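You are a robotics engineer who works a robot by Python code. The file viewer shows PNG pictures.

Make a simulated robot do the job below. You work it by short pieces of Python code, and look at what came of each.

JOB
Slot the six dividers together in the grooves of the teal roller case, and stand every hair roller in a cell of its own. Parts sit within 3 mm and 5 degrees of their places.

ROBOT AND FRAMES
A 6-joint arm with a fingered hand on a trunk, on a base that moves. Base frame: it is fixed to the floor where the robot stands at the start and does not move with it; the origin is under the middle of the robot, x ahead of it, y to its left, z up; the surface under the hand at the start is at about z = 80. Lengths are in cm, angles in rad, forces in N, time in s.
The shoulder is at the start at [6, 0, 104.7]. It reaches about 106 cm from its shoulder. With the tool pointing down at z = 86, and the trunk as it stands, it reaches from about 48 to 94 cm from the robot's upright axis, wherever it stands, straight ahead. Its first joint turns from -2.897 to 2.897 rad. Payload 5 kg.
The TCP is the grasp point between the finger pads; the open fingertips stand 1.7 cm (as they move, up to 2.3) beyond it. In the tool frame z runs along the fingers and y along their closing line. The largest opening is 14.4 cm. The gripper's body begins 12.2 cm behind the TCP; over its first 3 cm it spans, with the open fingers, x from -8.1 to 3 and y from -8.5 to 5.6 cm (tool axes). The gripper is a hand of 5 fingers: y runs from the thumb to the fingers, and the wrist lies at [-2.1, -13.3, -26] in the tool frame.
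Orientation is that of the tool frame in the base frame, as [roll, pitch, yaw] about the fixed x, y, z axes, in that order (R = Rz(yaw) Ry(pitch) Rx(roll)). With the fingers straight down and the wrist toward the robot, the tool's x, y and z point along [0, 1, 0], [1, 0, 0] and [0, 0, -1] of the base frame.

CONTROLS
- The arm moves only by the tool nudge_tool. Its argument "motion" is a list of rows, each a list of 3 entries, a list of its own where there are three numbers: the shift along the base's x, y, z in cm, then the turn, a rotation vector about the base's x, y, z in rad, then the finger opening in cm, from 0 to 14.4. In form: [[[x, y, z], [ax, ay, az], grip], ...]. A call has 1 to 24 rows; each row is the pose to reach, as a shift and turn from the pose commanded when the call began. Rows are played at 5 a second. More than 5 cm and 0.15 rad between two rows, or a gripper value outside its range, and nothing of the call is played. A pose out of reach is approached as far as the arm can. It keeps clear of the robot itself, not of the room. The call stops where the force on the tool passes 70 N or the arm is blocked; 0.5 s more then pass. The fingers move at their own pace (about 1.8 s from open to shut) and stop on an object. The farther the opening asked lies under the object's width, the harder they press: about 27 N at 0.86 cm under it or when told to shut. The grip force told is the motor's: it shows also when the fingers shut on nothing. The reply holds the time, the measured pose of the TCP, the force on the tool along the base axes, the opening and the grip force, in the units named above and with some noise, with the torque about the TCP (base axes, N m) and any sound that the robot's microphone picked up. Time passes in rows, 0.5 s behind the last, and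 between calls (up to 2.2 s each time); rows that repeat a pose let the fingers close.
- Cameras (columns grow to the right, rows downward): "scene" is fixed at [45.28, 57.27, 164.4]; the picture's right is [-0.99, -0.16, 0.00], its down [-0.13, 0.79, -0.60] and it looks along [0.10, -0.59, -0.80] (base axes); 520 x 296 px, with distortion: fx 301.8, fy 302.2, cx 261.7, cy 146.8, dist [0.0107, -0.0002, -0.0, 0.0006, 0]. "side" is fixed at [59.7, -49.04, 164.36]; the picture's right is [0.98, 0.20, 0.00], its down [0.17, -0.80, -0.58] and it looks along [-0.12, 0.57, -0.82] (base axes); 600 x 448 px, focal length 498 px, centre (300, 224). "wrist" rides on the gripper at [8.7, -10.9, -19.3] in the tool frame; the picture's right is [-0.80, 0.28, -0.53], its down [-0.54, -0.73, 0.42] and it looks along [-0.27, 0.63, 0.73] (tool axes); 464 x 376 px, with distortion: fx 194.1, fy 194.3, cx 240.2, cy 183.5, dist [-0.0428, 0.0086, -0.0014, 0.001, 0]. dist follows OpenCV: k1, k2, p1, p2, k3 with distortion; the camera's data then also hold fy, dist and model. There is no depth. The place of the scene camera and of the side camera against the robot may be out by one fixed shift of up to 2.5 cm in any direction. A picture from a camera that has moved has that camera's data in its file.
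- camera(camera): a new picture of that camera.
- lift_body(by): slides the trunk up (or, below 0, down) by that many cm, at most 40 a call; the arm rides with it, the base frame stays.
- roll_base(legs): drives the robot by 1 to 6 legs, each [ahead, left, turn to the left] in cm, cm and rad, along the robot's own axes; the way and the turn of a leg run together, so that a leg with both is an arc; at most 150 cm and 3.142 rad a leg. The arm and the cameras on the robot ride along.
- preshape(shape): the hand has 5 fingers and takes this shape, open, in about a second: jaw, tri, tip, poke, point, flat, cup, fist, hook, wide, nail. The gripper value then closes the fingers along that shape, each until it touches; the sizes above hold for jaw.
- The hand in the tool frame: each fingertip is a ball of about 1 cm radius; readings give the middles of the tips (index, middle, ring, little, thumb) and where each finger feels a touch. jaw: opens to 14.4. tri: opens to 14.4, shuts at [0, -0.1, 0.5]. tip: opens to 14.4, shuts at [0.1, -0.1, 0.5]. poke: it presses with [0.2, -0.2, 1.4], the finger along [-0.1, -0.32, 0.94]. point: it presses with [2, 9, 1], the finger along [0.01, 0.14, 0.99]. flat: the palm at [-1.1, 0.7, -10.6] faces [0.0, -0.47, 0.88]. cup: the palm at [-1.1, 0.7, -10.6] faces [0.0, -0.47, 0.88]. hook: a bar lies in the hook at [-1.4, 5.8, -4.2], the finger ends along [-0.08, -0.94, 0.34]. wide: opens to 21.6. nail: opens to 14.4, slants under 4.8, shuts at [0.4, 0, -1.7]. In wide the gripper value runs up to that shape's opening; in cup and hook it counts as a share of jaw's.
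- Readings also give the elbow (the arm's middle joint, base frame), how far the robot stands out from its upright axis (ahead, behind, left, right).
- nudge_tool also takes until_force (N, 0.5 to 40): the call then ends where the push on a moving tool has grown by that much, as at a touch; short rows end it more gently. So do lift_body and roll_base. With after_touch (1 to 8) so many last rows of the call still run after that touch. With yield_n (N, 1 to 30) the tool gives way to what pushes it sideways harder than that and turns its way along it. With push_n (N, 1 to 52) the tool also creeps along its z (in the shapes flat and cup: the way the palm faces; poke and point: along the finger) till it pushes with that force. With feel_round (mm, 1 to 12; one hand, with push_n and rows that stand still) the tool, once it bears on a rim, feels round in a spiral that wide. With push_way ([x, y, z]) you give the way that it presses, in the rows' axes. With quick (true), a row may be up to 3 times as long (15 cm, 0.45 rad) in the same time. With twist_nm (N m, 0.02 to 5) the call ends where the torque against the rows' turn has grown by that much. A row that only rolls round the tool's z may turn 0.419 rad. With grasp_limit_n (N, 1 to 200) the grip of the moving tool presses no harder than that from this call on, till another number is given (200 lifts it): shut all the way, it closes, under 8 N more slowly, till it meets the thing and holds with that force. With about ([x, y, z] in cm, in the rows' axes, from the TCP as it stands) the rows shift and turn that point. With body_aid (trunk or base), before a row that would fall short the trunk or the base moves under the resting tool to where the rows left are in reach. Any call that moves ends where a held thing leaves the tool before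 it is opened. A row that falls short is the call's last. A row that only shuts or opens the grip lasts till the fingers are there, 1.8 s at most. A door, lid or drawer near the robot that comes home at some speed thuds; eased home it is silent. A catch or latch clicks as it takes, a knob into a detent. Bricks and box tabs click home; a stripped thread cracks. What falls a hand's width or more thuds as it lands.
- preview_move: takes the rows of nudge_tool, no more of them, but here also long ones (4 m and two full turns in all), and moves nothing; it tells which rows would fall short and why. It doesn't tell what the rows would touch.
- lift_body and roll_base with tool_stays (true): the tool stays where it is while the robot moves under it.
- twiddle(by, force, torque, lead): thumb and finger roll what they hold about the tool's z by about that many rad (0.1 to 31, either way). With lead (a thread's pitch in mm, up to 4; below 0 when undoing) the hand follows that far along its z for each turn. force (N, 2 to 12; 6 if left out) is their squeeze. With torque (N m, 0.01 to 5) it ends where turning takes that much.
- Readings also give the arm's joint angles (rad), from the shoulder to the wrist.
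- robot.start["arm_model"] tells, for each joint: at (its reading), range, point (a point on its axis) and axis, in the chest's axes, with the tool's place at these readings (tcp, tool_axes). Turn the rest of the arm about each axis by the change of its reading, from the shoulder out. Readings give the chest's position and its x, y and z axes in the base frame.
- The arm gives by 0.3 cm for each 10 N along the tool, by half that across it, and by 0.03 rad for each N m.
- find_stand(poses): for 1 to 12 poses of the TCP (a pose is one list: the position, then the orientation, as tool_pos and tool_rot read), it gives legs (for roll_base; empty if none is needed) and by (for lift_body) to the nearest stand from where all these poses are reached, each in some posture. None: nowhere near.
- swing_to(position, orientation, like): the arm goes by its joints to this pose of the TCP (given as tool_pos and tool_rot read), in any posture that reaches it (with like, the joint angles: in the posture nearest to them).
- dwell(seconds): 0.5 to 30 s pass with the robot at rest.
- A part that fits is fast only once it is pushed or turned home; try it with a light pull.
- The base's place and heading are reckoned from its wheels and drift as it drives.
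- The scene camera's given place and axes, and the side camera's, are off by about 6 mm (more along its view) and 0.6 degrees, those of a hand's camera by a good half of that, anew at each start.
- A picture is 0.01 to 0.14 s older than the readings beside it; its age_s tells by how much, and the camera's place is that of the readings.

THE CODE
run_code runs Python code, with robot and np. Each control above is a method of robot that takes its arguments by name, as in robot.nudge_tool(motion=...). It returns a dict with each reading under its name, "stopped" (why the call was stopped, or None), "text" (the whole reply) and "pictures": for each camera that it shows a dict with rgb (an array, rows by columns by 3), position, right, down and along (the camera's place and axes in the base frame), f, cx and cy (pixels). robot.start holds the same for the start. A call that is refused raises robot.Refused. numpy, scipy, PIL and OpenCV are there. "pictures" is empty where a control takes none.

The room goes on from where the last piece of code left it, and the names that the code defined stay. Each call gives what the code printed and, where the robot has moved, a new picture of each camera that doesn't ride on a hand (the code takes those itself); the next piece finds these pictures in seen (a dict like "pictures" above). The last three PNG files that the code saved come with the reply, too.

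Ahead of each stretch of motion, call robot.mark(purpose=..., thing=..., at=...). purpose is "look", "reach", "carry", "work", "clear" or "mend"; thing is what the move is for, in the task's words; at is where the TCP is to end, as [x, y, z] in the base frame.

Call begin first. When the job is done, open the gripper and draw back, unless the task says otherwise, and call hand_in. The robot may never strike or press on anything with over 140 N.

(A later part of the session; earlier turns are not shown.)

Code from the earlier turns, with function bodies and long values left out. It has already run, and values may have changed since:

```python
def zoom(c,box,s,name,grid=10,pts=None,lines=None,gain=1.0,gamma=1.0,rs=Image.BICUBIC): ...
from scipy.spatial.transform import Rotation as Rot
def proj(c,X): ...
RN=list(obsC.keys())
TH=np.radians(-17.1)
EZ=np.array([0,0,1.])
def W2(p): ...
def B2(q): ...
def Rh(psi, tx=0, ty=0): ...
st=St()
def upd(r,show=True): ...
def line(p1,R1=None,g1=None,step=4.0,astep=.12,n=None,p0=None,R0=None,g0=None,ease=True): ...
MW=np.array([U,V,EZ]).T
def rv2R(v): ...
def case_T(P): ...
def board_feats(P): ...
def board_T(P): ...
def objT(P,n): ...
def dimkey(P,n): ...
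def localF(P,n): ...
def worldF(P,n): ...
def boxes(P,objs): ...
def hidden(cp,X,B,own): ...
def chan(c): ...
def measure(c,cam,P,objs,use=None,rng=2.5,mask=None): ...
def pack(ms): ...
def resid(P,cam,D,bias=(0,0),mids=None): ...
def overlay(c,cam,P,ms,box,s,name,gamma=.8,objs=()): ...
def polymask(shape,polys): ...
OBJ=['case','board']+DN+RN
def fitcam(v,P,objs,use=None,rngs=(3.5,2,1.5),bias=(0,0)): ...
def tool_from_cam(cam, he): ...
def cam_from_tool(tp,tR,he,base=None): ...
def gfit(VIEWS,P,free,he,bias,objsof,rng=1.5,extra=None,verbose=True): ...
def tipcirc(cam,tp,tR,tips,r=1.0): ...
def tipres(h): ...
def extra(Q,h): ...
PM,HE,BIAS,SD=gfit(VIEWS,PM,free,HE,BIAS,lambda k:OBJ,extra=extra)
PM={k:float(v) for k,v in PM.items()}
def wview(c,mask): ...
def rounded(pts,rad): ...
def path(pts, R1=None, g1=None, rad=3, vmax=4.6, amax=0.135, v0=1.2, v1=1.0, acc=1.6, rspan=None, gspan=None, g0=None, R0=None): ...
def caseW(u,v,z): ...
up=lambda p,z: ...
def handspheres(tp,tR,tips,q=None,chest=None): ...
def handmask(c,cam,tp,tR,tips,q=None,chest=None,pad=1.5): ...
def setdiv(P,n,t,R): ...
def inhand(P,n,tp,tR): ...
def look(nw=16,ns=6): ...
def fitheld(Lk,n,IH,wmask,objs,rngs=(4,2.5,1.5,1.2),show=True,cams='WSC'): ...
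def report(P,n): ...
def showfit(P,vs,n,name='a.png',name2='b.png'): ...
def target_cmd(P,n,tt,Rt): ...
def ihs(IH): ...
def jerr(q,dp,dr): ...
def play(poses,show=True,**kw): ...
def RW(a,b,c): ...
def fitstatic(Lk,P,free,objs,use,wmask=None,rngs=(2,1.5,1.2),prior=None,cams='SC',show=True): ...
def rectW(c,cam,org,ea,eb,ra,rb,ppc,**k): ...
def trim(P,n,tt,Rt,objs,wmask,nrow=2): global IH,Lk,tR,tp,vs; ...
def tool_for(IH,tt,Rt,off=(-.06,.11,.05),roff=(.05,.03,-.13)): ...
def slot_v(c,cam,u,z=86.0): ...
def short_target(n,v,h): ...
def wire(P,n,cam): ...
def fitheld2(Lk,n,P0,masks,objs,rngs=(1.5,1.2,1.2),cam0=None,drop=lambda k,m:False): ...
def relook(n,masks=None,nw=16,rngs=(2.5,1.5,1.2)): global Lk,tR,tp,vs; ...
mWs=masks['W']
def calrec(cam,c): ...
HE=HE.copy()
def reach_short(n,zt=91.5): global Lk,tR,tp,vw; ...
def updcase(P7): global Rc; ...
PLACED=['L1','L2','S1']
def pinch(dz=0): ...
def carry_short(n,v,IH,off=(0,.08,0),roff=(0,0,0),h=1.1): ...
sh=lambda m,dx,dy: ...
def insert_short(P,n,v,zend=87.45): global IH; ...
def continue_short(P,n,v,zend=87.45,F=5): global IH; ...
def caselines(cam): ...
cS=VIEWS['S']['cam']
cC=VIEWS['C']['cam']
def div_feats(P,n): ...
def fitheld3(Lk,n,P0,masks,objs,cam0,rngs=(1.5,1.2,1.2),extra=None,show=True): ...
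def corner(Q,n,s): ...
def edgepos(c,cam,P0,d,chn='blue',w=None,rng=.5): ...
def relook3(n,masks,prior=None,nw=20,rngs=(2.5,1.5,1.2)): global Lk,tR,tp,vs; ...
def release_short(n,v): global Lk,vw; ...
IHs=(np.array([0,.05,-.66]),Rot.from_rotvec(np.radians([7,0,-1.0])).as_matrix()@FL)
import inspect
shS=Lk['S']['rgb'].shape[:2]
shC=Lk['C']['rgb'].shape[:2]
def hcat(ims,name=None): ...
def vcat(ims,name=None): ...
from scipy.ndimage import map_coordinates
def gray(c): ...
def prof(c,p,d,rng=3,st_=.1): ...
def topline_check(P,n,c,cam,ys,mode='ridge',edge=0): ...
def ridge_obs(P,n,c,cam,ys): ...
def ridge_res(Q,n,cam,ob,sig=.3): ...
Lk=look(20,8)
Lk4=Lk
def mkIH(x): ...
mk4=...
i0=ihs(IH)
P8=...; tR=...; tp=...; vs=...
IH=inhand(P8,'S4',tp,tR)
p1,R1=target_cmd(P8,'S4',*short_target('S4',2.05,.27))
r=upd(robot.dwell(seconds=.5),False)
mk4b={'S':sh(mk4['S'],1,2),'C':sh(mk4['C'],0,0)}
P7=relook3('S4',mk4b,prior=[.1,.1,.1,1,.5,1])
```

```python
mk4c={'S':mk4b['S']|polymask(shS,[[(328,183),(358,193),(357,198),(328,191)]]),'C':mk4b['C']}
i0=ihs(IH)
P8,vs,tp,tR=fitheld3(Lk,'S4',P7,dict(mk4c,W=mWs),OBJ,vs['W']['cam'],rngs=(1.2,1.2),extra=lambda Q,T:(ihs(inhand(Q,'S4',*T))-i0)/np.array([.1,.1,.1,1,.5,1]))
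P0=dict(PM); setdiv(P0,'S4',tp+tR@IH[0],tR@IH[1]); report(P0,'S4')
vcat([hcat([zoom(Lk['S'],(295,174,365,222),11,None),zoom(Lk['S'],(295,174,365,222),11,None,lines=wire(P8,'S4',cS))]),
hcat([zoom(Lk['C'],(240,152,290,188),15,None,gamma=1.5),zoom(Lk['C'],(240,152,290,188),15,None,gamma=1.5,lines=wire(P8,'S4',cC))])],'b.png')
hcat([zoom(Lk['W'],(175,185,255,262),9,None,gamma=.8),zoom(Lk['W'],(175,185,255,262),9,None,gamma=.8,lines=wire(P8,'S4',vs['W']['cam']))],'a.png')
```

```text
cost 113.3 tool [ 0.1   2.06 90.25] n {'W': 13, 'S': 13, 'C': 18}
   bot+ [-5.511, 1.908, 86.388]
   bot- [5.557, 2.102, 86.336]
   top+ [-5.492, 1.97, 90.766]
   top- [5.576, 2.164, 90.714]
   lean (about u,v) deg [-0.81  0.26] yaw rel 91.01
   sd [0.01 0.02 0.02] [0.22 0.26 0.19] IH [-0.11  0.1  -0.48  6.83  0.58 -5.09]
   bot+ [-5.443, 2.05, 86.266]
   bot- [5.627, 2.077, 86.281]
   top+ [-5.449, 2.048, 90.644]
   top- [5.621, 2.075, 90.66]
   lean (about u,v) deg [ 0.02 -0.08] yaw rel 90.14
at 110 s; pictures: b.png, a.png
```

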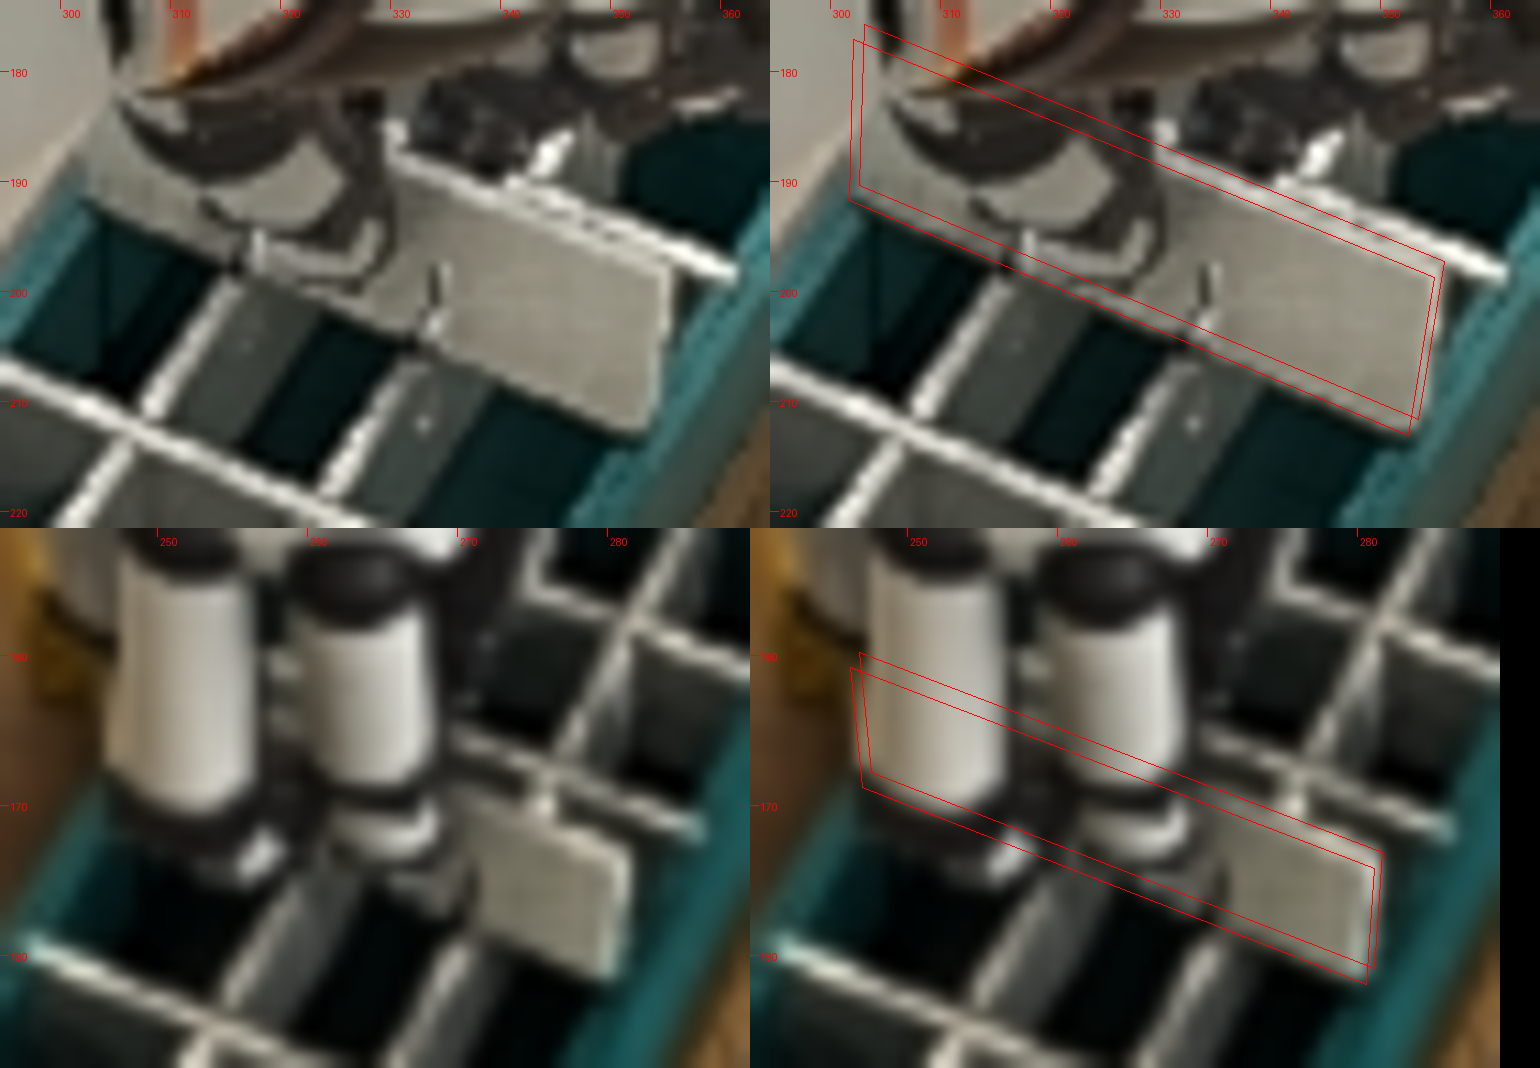

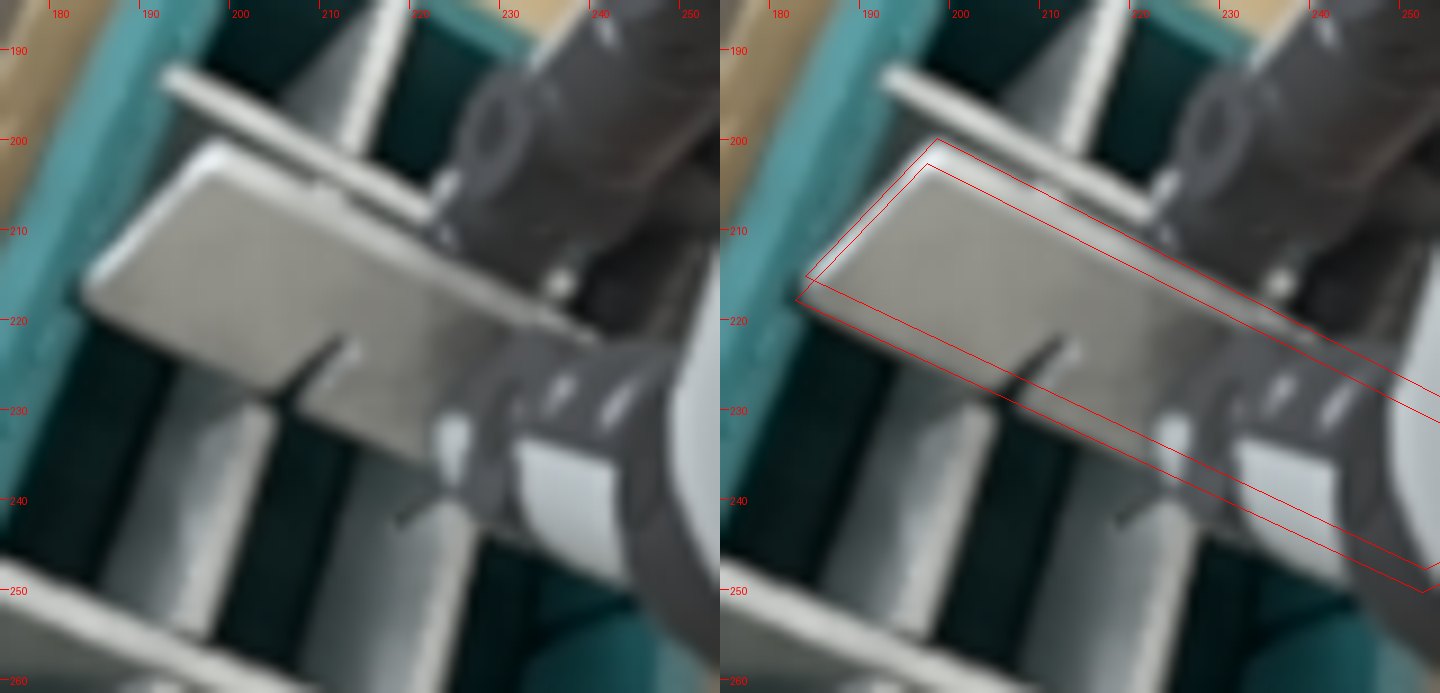

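```python
Pm=dict(P8)
for k in 'uvzabc': Pm['S4'+k]=.6*P8['S4'+k]+.4*P0['S4'+k]
report(Pm,'S4')
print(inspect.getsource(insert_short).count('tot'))
robot.mark(purpose='work',thing='short divider',at=(st.cp-[0,0,2.7]).round(1).tolist())
IH=inhand(Pm,'S4',tp,tR)
p1,R1=target_cmd(Pm,'S4',*short_target('S4',2.05,.22)); print(W2(p1)-W2(st.cp))
tot=tp[2]+(p1[2]-st.cp[2])-87.58; print(tot)
r=play([(p1-[0,0,d],R1,0) for d in (0,.12,.25,.45,.8,1.2,1.6,2.0,2.25,tot-.15,tot)],until_force=4); print(r['fingertips'],r['touch'])
Lk=look(12,6); vw=wview(Lk['W'],mWs); fitcam(vw,PM,OBJ,use=[o for o in OBJ if o!='S4'],bias=BIAS[2]); tp,tR=tool_from_cam(vw['cam'],HE); P0=dict(PM); setdiv(P0,'S4',tp+tR@IH[0],tR@IH[1]); report(P0,'S4')
hcat([zoom(Lk['S'],(295,178,365,226),11,None,lines=wire(P0,'S4',cS)),zoom(Lk['W'],(175,185,255,262),9,None,gamma=.8,lines=wire(P0,'S4',vw['cam']))],'b.png')
```

```text
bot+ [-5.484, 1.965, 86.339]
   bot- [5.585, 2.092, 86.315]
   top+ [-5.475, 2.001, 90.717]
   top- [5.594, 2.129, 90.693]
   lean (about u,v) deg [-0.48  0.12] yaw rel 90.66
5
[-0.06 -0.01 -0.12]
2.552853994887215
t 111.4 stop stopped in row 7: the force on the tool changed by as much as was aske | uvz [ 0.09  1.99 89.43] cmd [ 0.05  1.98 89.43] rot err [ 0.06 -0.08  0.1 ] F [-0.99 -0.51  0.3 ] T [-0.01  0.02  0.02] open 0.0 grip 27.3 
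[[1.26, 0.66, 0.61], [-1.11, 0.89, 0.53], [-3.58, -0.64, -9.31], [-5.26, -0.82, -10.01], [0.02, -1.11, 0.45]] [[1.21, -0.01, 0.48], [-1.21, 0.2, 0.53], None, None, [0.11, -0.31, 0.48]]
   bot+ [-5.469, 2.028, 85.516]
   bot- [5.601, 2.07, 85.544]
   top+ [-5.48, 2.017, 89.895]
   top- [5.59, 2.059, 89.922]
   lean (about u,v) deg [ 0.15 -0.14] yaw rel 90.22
at 111 s; pictures: scene, side, b.png
```

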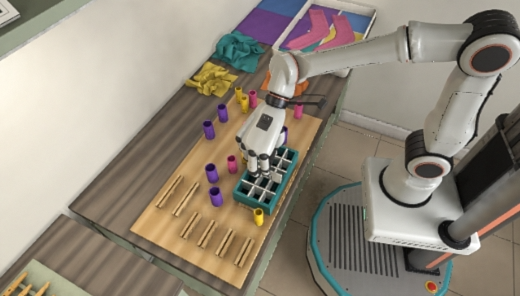

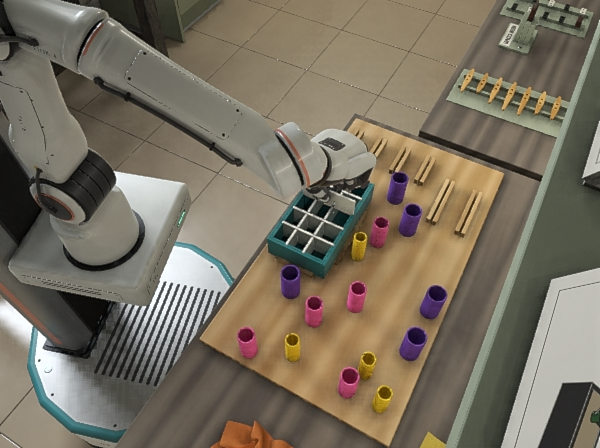

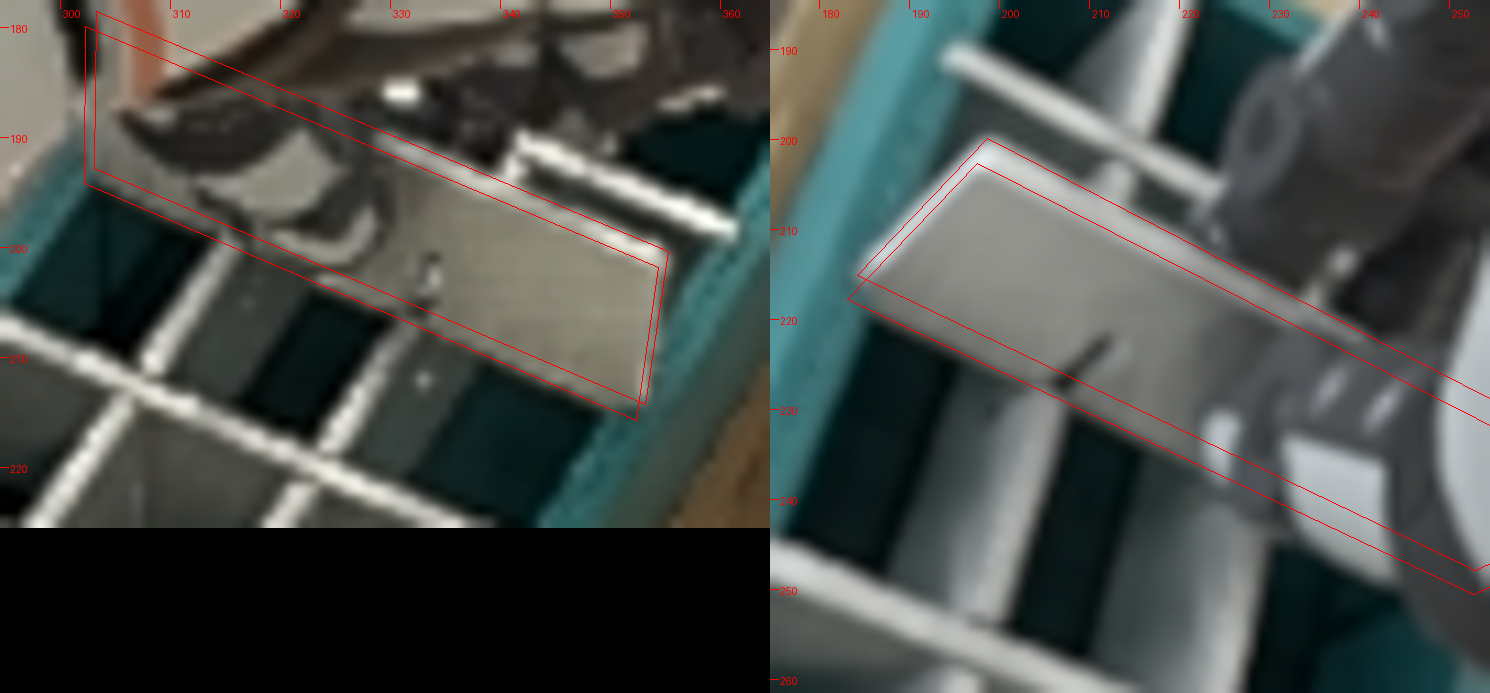

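```python
r=continue_short(P0,'S4',2.05,zend=87.58,F=5)
Lk=look(12,6); vw=wview(Lk['W'],mWs); fitcam(vw,PM,OBJ,use=[o for o in OBJ if o!='S4'],bias=BIAS[2]); tp,tR=tool_from_cam(vw['cam'],HE); P0=dict(PM); setdiv(P0,'S4',tp+tR@IH[0],tR@IH[1]); report(P0,'S4')
hcat([zoom(Lk['S'],(295,182,365,230),11,None,lines=wire(P0,'S4',cS)),zoom(Lk['W'],(175,185,255,262),9,None,gamma=.8,lines=wire(P0,'S4',vw['cam']))],'b.png')
```

```text
[-0.06  0.01  0.03]
1.907643295669331
t 113.3 stop  | uvz [ 0.07  2.03 87.72] cmd [-0.    1.99 87.55] rot err [ 0.01  0.14 -0.14] F [0.44 1.29 0.5 ] T [ 0.02 -0.04  0.02] open 0.0 grip 26.5 
[[1.26, 0.66, 0.61], [-1.11, 0.89, 0.53], [-3.58, -0.64, -9.31], [-5.26, -0.82, -10.01], [0.02, -1.11, 0.45]] [[1.24, 0.09, 0.54], [-1.16, 0.2, 0.48], None, None, [0.1, -0.26, 0.4]]
   bot+ [-5.596, 2.069, 83.769]
   bot- [5.474, 2.017, 83.698]
   top+ [-5.568, 2.078, 88.148]
   top- [5.502, 2.026, 88.077]
   lean (about u,v) deg [-0.12  0.37] yaw rel 89.73
at 113 s; pictures: scene, side, b.png
```

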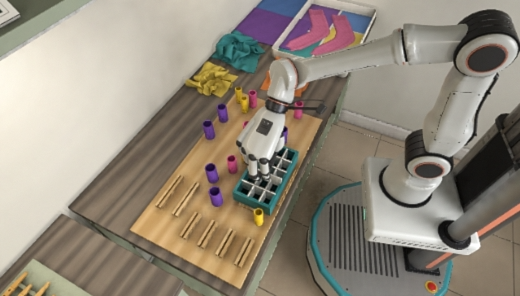

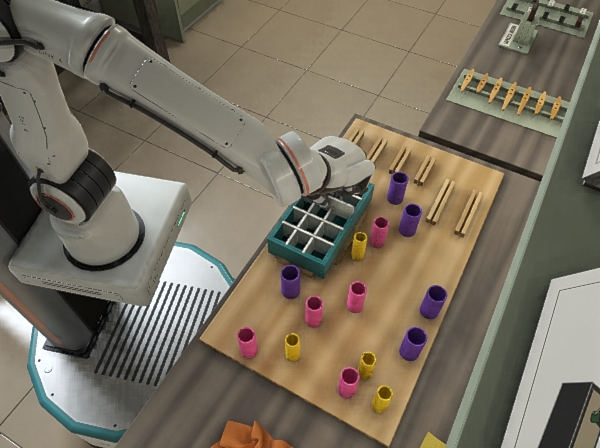

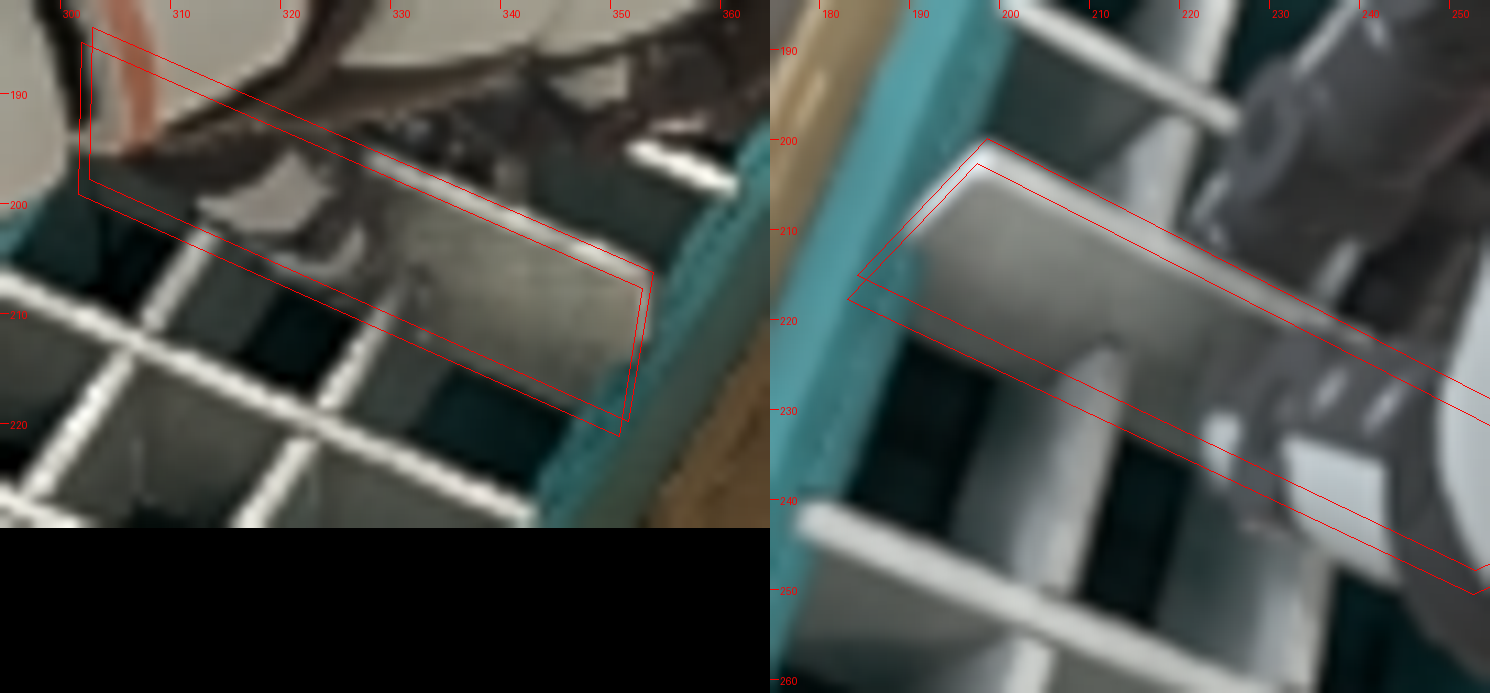

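```python
release_short('S4',2.05)
```

```text
t 114.8 stop  | uvz [ 0.09  2.06 87.56] cmd [-0.    1.99 87.55] rot err [-0.09  0.26 -0.14] F [-0.23 -0.28 -0.2 ] T [-0.04 -0.    0.03] open 1.03 grip 0.1 
[[1.18, 1.53, 0.54], [-1.32, 1.46, 0.51], [-3.48, -1.17, -8.11], [-5.21, -1.18, -8.86], [0.01, -1.74, 0.36]] None
at 115 s; pictures: scene, side, a.png, b.png
```

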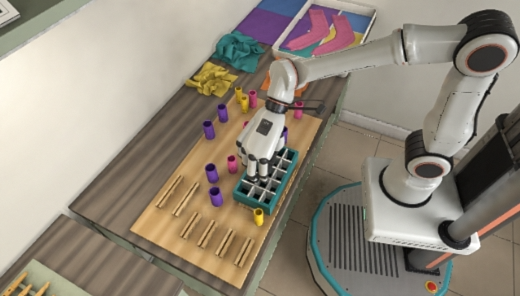

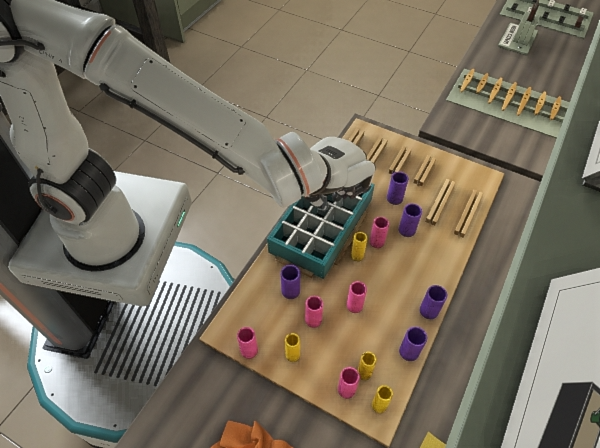

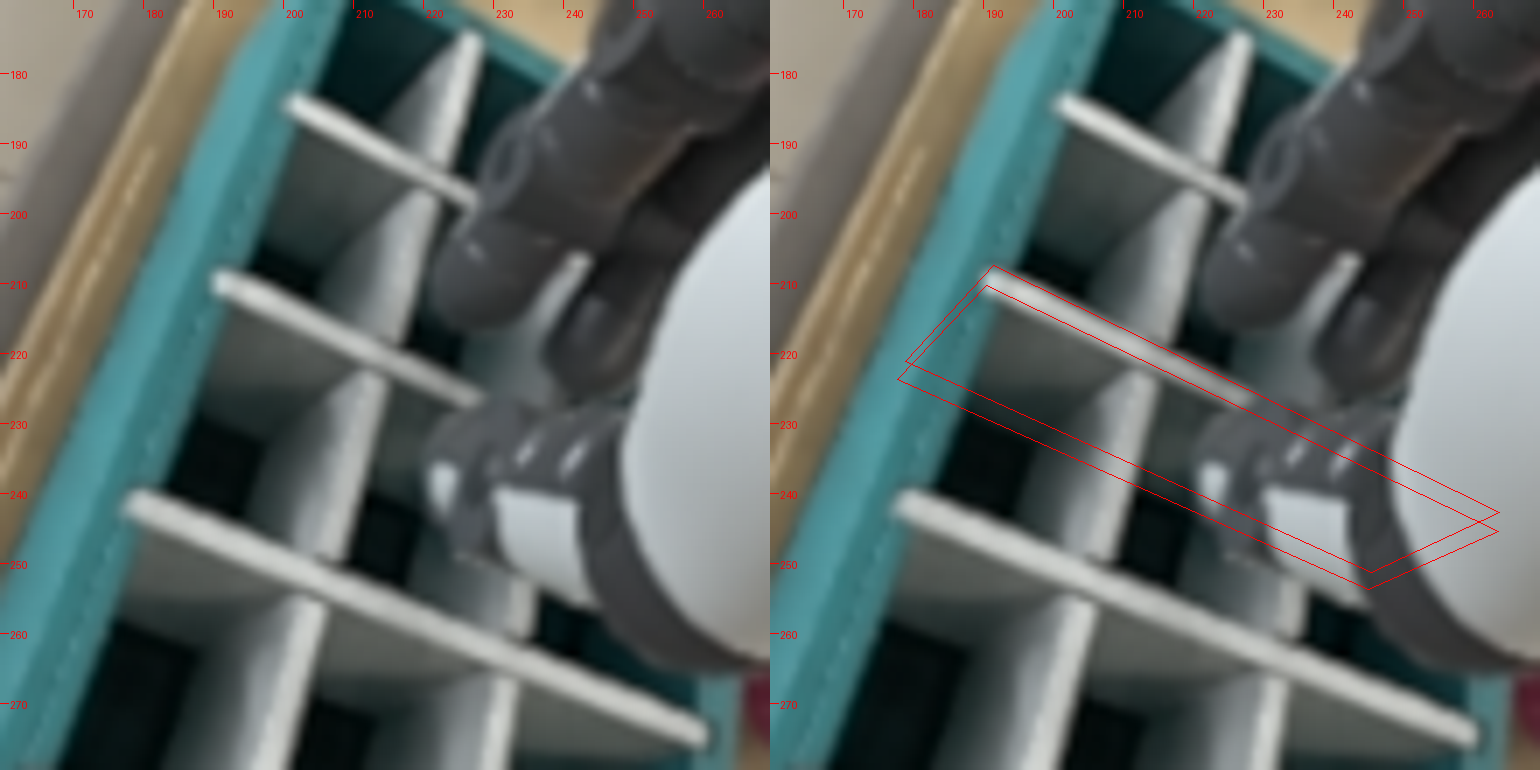

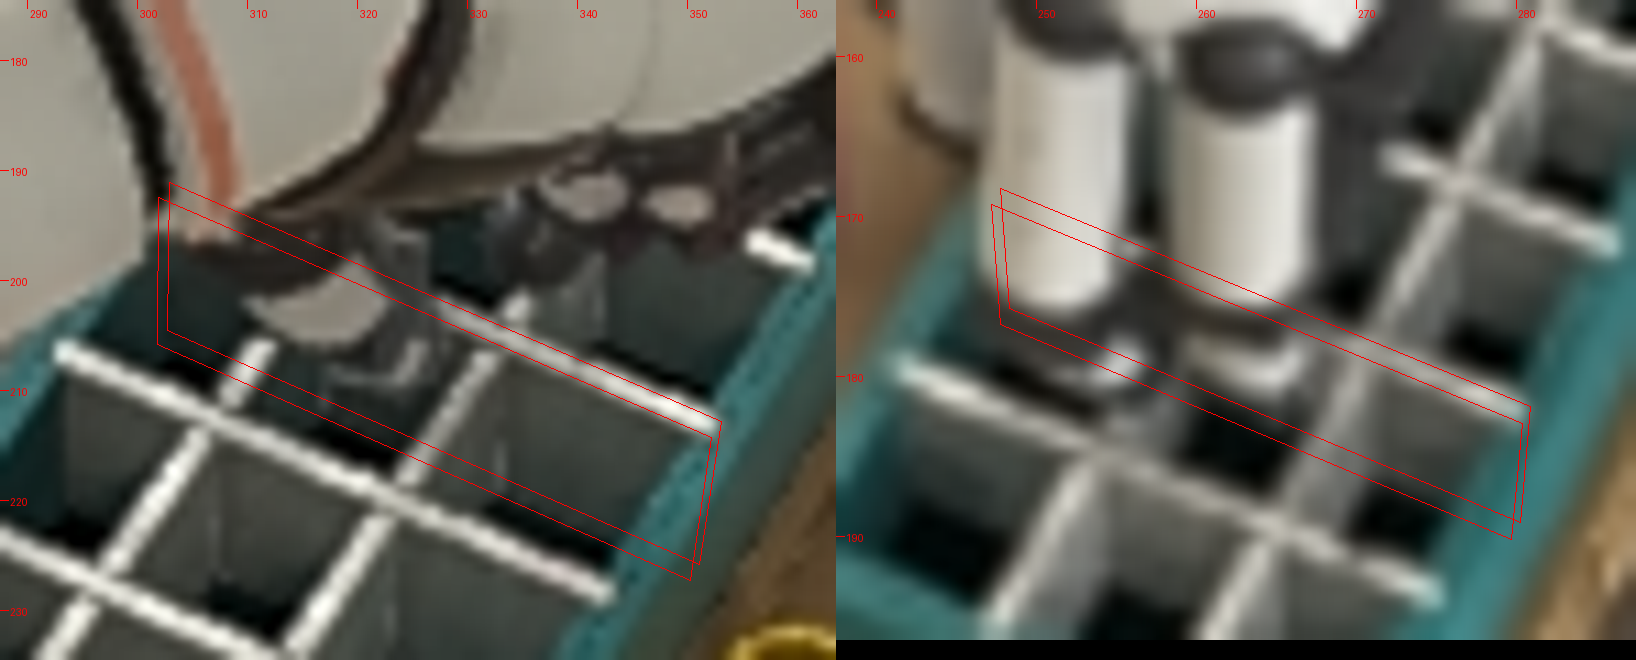

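```python
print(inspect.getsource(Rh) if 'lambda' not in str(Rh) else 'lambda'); print(MW.T@Rh(TH))
def Rt_(deg,lean=0):  # tool pointing down, fingers toward work heading deg, leaned about its x
    return Rh(TH+np.radians(deg))@rv2R([np.radians(lean),0,0])
pY=np.array([PM['Y5u'],PM['Y5v']]); print(pY)
mid=B2(np.array([-1.3,6.0,93.8]))
robot.mark(purpose='reach',thing='hair roller',at=B2(np.r_[pY,87.4]).round(1).tolist())
poses=path([st.cp,up(st.cp,93.0),mid],Rt_(55),1.0,rad=2.5,v0=.9,v1=1.2,rspan=(1.5,0)); print(len(poses))
r=play(poses)
r=robot.preshape(shape='tip'); upd(r,False); st.g=14.4; print(r['fingertips'],r['opening'],W2(st.p),r['stopped'])
Lk=look(12,8); LkO=Lk
hcat([zoom(Lk['S'],(250,90,430,290),4,None),zoom(Lk['C'],(200,105,320,235),6,None)],'b.png'); zoom(Lk['W'],(0,0,464,376),3,'a.png')
```

```text
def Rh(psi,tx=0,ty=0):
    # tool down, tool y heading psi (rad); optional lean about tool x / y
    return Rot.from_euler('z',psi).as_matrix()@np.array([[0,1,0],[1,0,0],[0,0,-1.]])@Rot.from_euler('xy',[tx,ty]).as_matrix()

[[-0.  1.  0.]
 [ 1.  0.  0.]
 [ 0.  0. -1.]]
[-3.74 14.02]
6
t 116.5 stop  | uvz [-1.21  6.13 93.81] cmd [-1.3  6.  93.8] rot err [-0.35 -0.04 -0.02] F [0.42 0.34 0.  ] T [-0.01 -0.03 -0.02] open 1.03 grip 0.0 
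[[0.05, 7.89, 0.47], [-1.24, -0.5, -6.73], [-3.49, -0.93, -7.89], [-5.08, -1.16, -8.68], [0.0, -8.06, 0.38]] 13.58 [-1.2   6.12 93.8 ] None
at 118 s; pictures: scene, side, b.png, a.png
```

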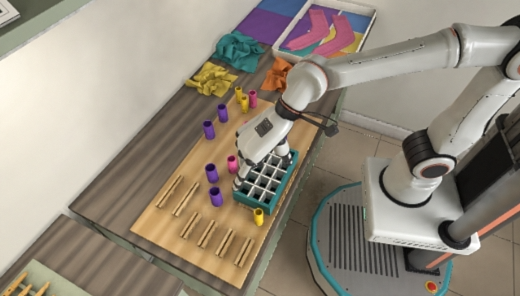

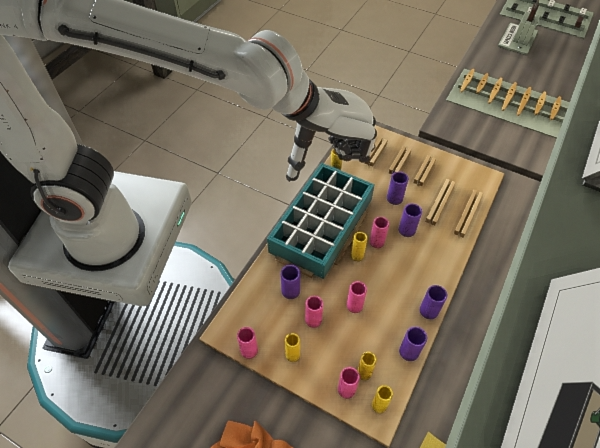

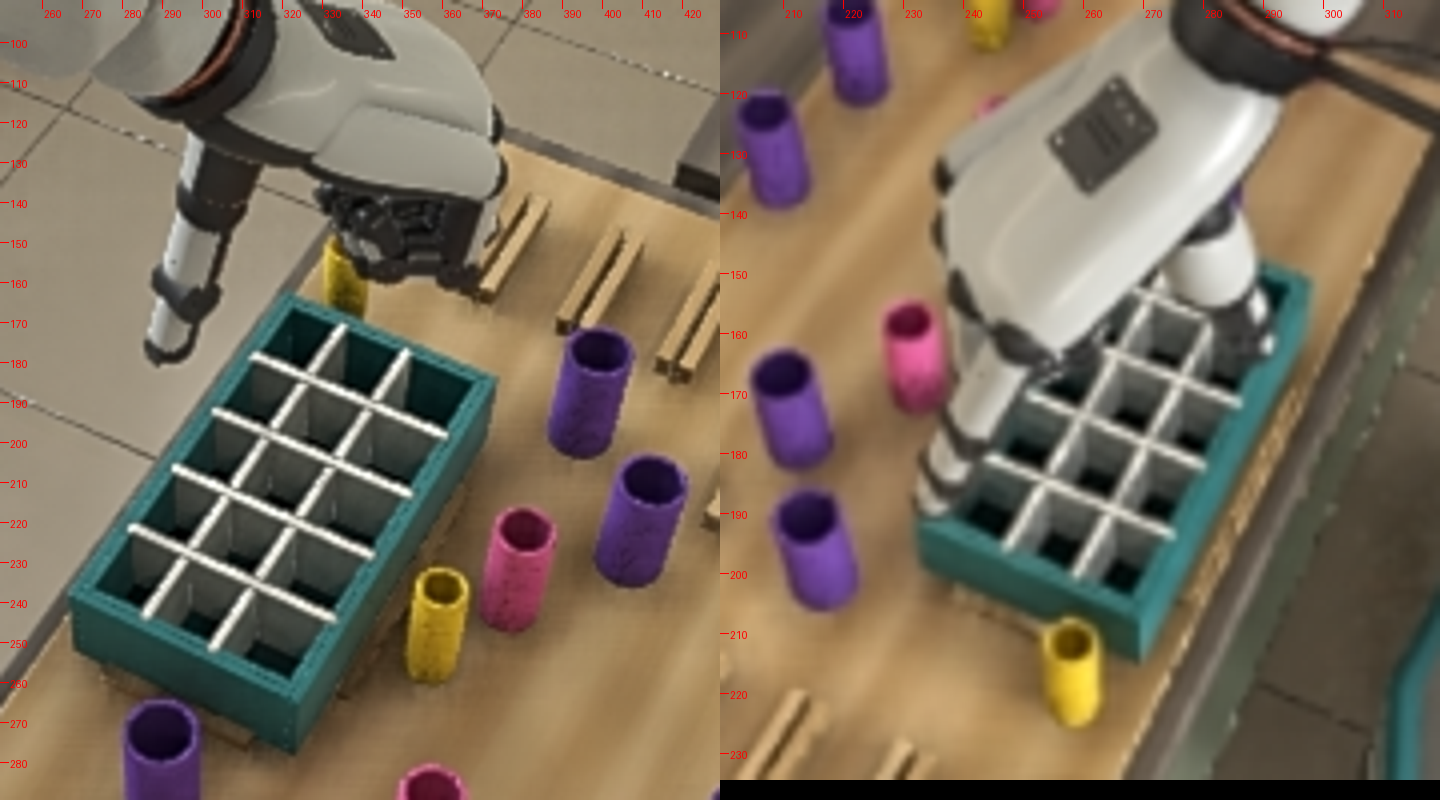

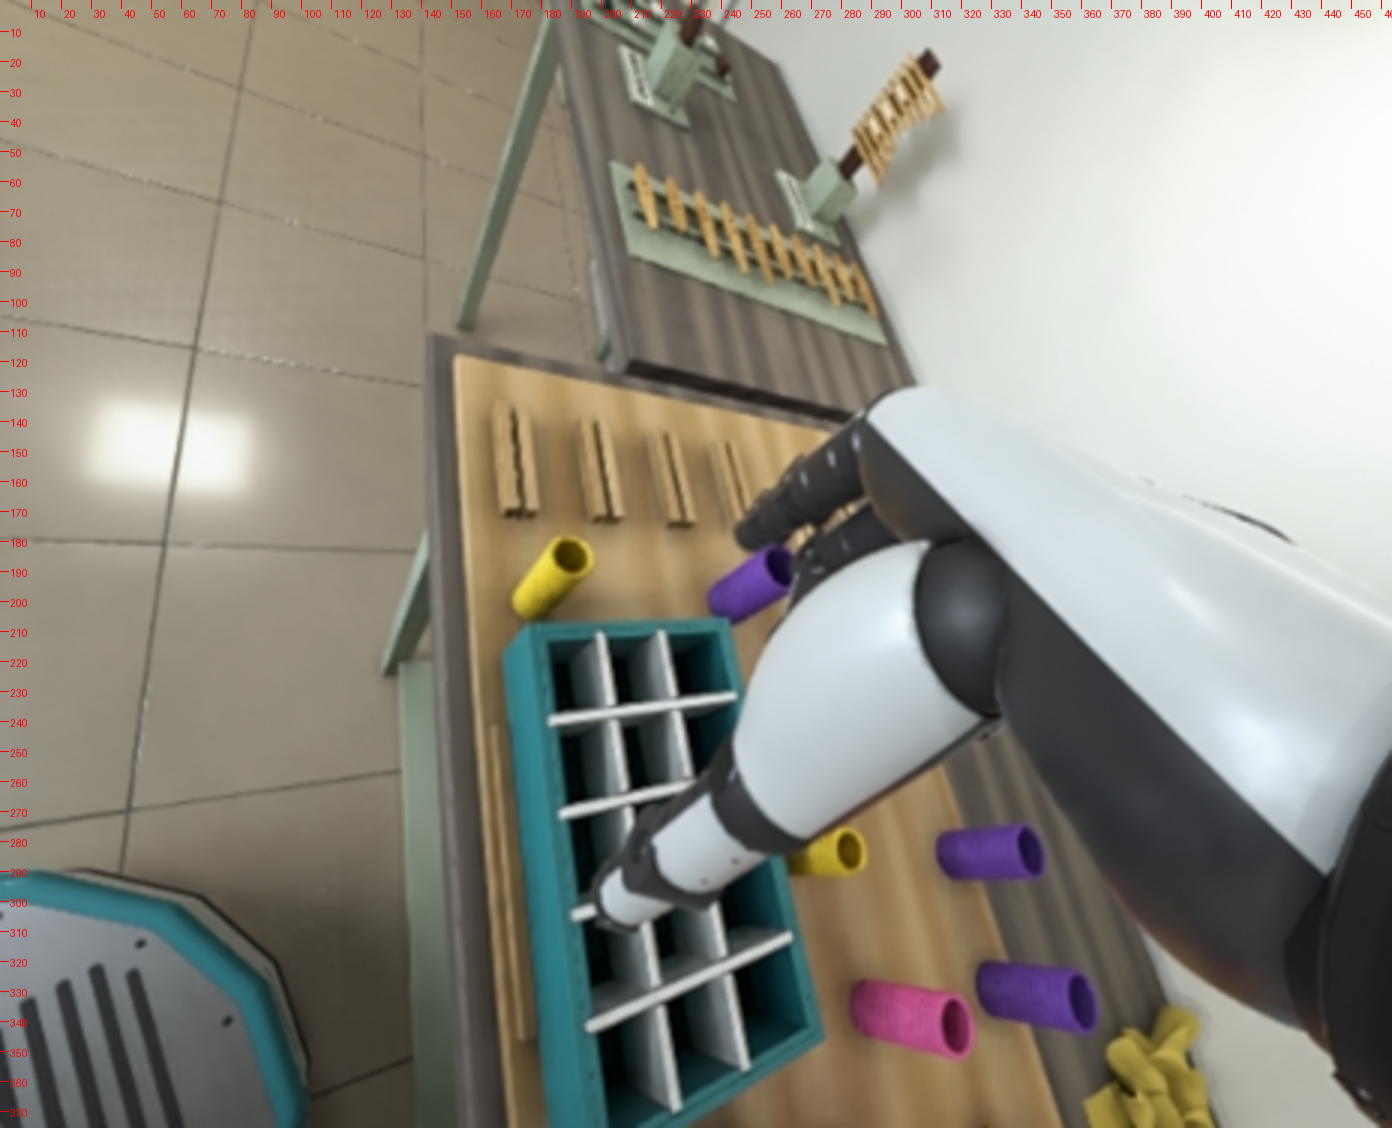

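```python
mWfull=polymask(mWs.shape,[[(464,376),(464,190),(310,120),(283,135),(238,168),(240,188),(258,192),(243,235),(232,255),(190,295),(200,315),(240,308),(330,250),(360,310),(440,376)]])
vw=wview(Lk['W'],mWfull); fitcam(vw,PM,OBJ,bias=BIAS[2]); tp,tR=tool_from_cam(vw['cam'],HE); print(tp,W2(st.p))
Pd,_=fitstatic(Lk,PM,['cu','cv','cyaw']+[n+'z' for n in PLACED],OBJ,['case']+PLACED,wmask=mWfull,cams='SCW')
def rgbf(c): return c['f32'] if 'f32' in c else c['rgb'].astype(np.float32)
def score(c,col):
    key='sc'+col
    if key not in c:
        a=rgbf(c); R_,G_,B_=a[...,0],a[...,1],a[...,2]
        c[key]={'Y':G_*.75+R_*.25-B_*1.25,'P':R_*.5+B_*.5-G_,'V':B_*.8+R_*.2-G_}[col]
    return c[key]
def silpts(top,ax,R,cam,hs,sides=(-1,1)):
    out=[]
    for h in hs:
        X=top-ax*h; d=X-cam['p']; dp=d-(d@ax)*ax; D=np.linalg.norm(dp); e1=dp/D; e2=np.cross(ax,e1)
        for s in sides:
            nrm=-(R/D)*e1+s*np.sqrt(1-(R/D)**2)*e2; Q=X+R*nrm; p=proj(cam,Q); q=proj(cam,Q-ax*.1); t=(q-p)/np.linalg.norm(q-p); nn=np.array([-t[1],t[0]])
            if (proj(cam,Q+.1*nrm)-p)@nn<0: nn=-nn
            out.append((h,s,p,nn,t))
    return out
def edge_at(img,p,nn,t,rng=2.5):
    s=np.arange(-rng-1.5,rng+1.51,.1); g=0
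    for k in(-.7,0,.7):
        P_=p[None]+s[:,None]*nn[None]+k*t[None]; g=g+map_coordinates(img,[P_[:,1],P_[:,0]],order=1,mode='nearest')/3
    from scipy.ndimage import gaussian_filter1d
    dg=-gaussian_filter1d(g,6,order=1)*10; w=np.abs(s)<=rng; k=np.argmax(np.where(w,dg,-1e9))
    return s[k],dg[k]
RO={'Y':1.12,'P':1.37,'V':1.62}
for k,c,cam in(('S',Lk['S'],cS),('W',Lk['W'],vw['cam'])):
  for n in RN:
    top=np.array([PM[n+'u'],PM[n+'v'],87.54]); 
    if k=='W' and n not in('Y5','P2','V3','V2'): continue
    o=[(s,)+edge_at(score(c,n[0]),p,nn,t) for h,s,p,nn,t in silpts(top,EZ,RO[n[0]],cam,[1.5,2.5,3.5,4.5,5.5])]; o=np.array(o)
    sc=np.linalg.norm(top-[0,0,3]-cam['p'])/cam['fx']
    a,b=np.median(o[o[:,0]<0,1]),np.median(o[o[:,0]>0,1]); print(k,n,'dia %.2f'%(2*RO[n[0]]+(a+b)*sc),'off %.2f'%((b-a)/2*sc),np.median(o[:,2]).round(0))
```

```text
[-1.35  6.07 93.86] [-1.2   6.12 93.8 ]
{'cu': (0.1682, 0.005), 'cv': (0.0365, 0.006), 'cyaw': (-0.0045, 0.001), 'L1z': (86.0893, 0.017), 'L2z': (86.1087, 0.017), 'S1z': (86.0761, 0.014), 'S2z': (86.1145, 0.014), 'S3z': (86.0283, 0.016), 'S4z': (86.0609, 0.016)}
S Y3 dia 2.39 off -0.04 26.0
S Y2 dia 2.39 off -0.04 24.0
S P3 dia 2.96 off -0.02 22.0
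S V3 dia 3.40 off -0.06 26.0
S V2 dia 3.46 off -0.04 26.0
S P2 dia 2.97 off -0.01 25.0
S P1 dia 2.97 off -0.01 22.0
S Y4 dia 2.41 off -0.02 26.0
S P4 dia 2.95 off -0.02 21.0
S V1 dia 3.46 off -0.04 21.0
S Y1 dia 2.52 off 0.01 24.0
S P5 dia 2.97 off -0.04 20.0
S V5 dia 3.46 off -0.01 22.0
S V4 dia 3.41 off -0.02 25.0
S Y5 dia 2.43 off 0.01 15.0
W V3 dia 3.43 off 0.07 19.0
W V2 dia 3.40 off -0.03 19.0
W P2 dia 2.94 off 0.01 22.0
W Y5 dia 2.31 off 0.07 21.0
at 118 s; pictures: none, as the robot has not moved
```

```python
RO={'Y':1.2,'P':1.45,'V':1.7}; ZT=87.54; HR=6.63
LEAN=-1.5
pg=B2(np.r_[pY,87.40]-[.05,.10,0])
poses=path([st.cp,up(pg,92.5),pg],Rt_(0,LEAN),3.8,rad=3,v0=1.2,v1=.7,rspan=(0,3),gspan=(0,3)); print(len(poses),[round(p[2],1) for p in poses],[round(p[0][2],1) for p in poses])
r=play(poses); print(r['fingertips'])
Lk=look(12,8)
hcat([zoom(Lk['S'],(290,90,390,190),8,None),zoom(Lk['C'],(220,170,300,250),10,None)],'b.png'); zoom(Lk['W'],(150,130,330,310),6,'a.png')
```

```text
9 [np.float64(13.0), np.float64(11.6), np.float64(10.1), np.float64(8.7), np.float64(7.2), np.float64(5.8), np.float64(4.3), np.float64(3.8), np.float64(3.8)] [np.float64(93.7), np.float64(93.5), np.float64(93.3), np.float64(93.1), np.float64(92.9), np.float64(92.3), np.float64(91.1), np.float64(88.9), np.float64(87.6)]
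t 120.0 stop  | uvz [-3.78 13.95 87.32] cmd [-3.79 13.92 87.4 ] rot err [-0.52  0.09  0.04] F [0.06 1.17 0.2 ] T [ 0.    0.03 -0.01] open 3.91 grip 0.0 
[[0.04, 2.73, 0.61], [-1.23, -0.66, -6.69], [-3.51, -1.01, -7.81], [-5.17, -1.24, -8.78], [0.0, -3.06, 0.42]]
at 120 s; pictures: scene, side, b.png, a.png
```

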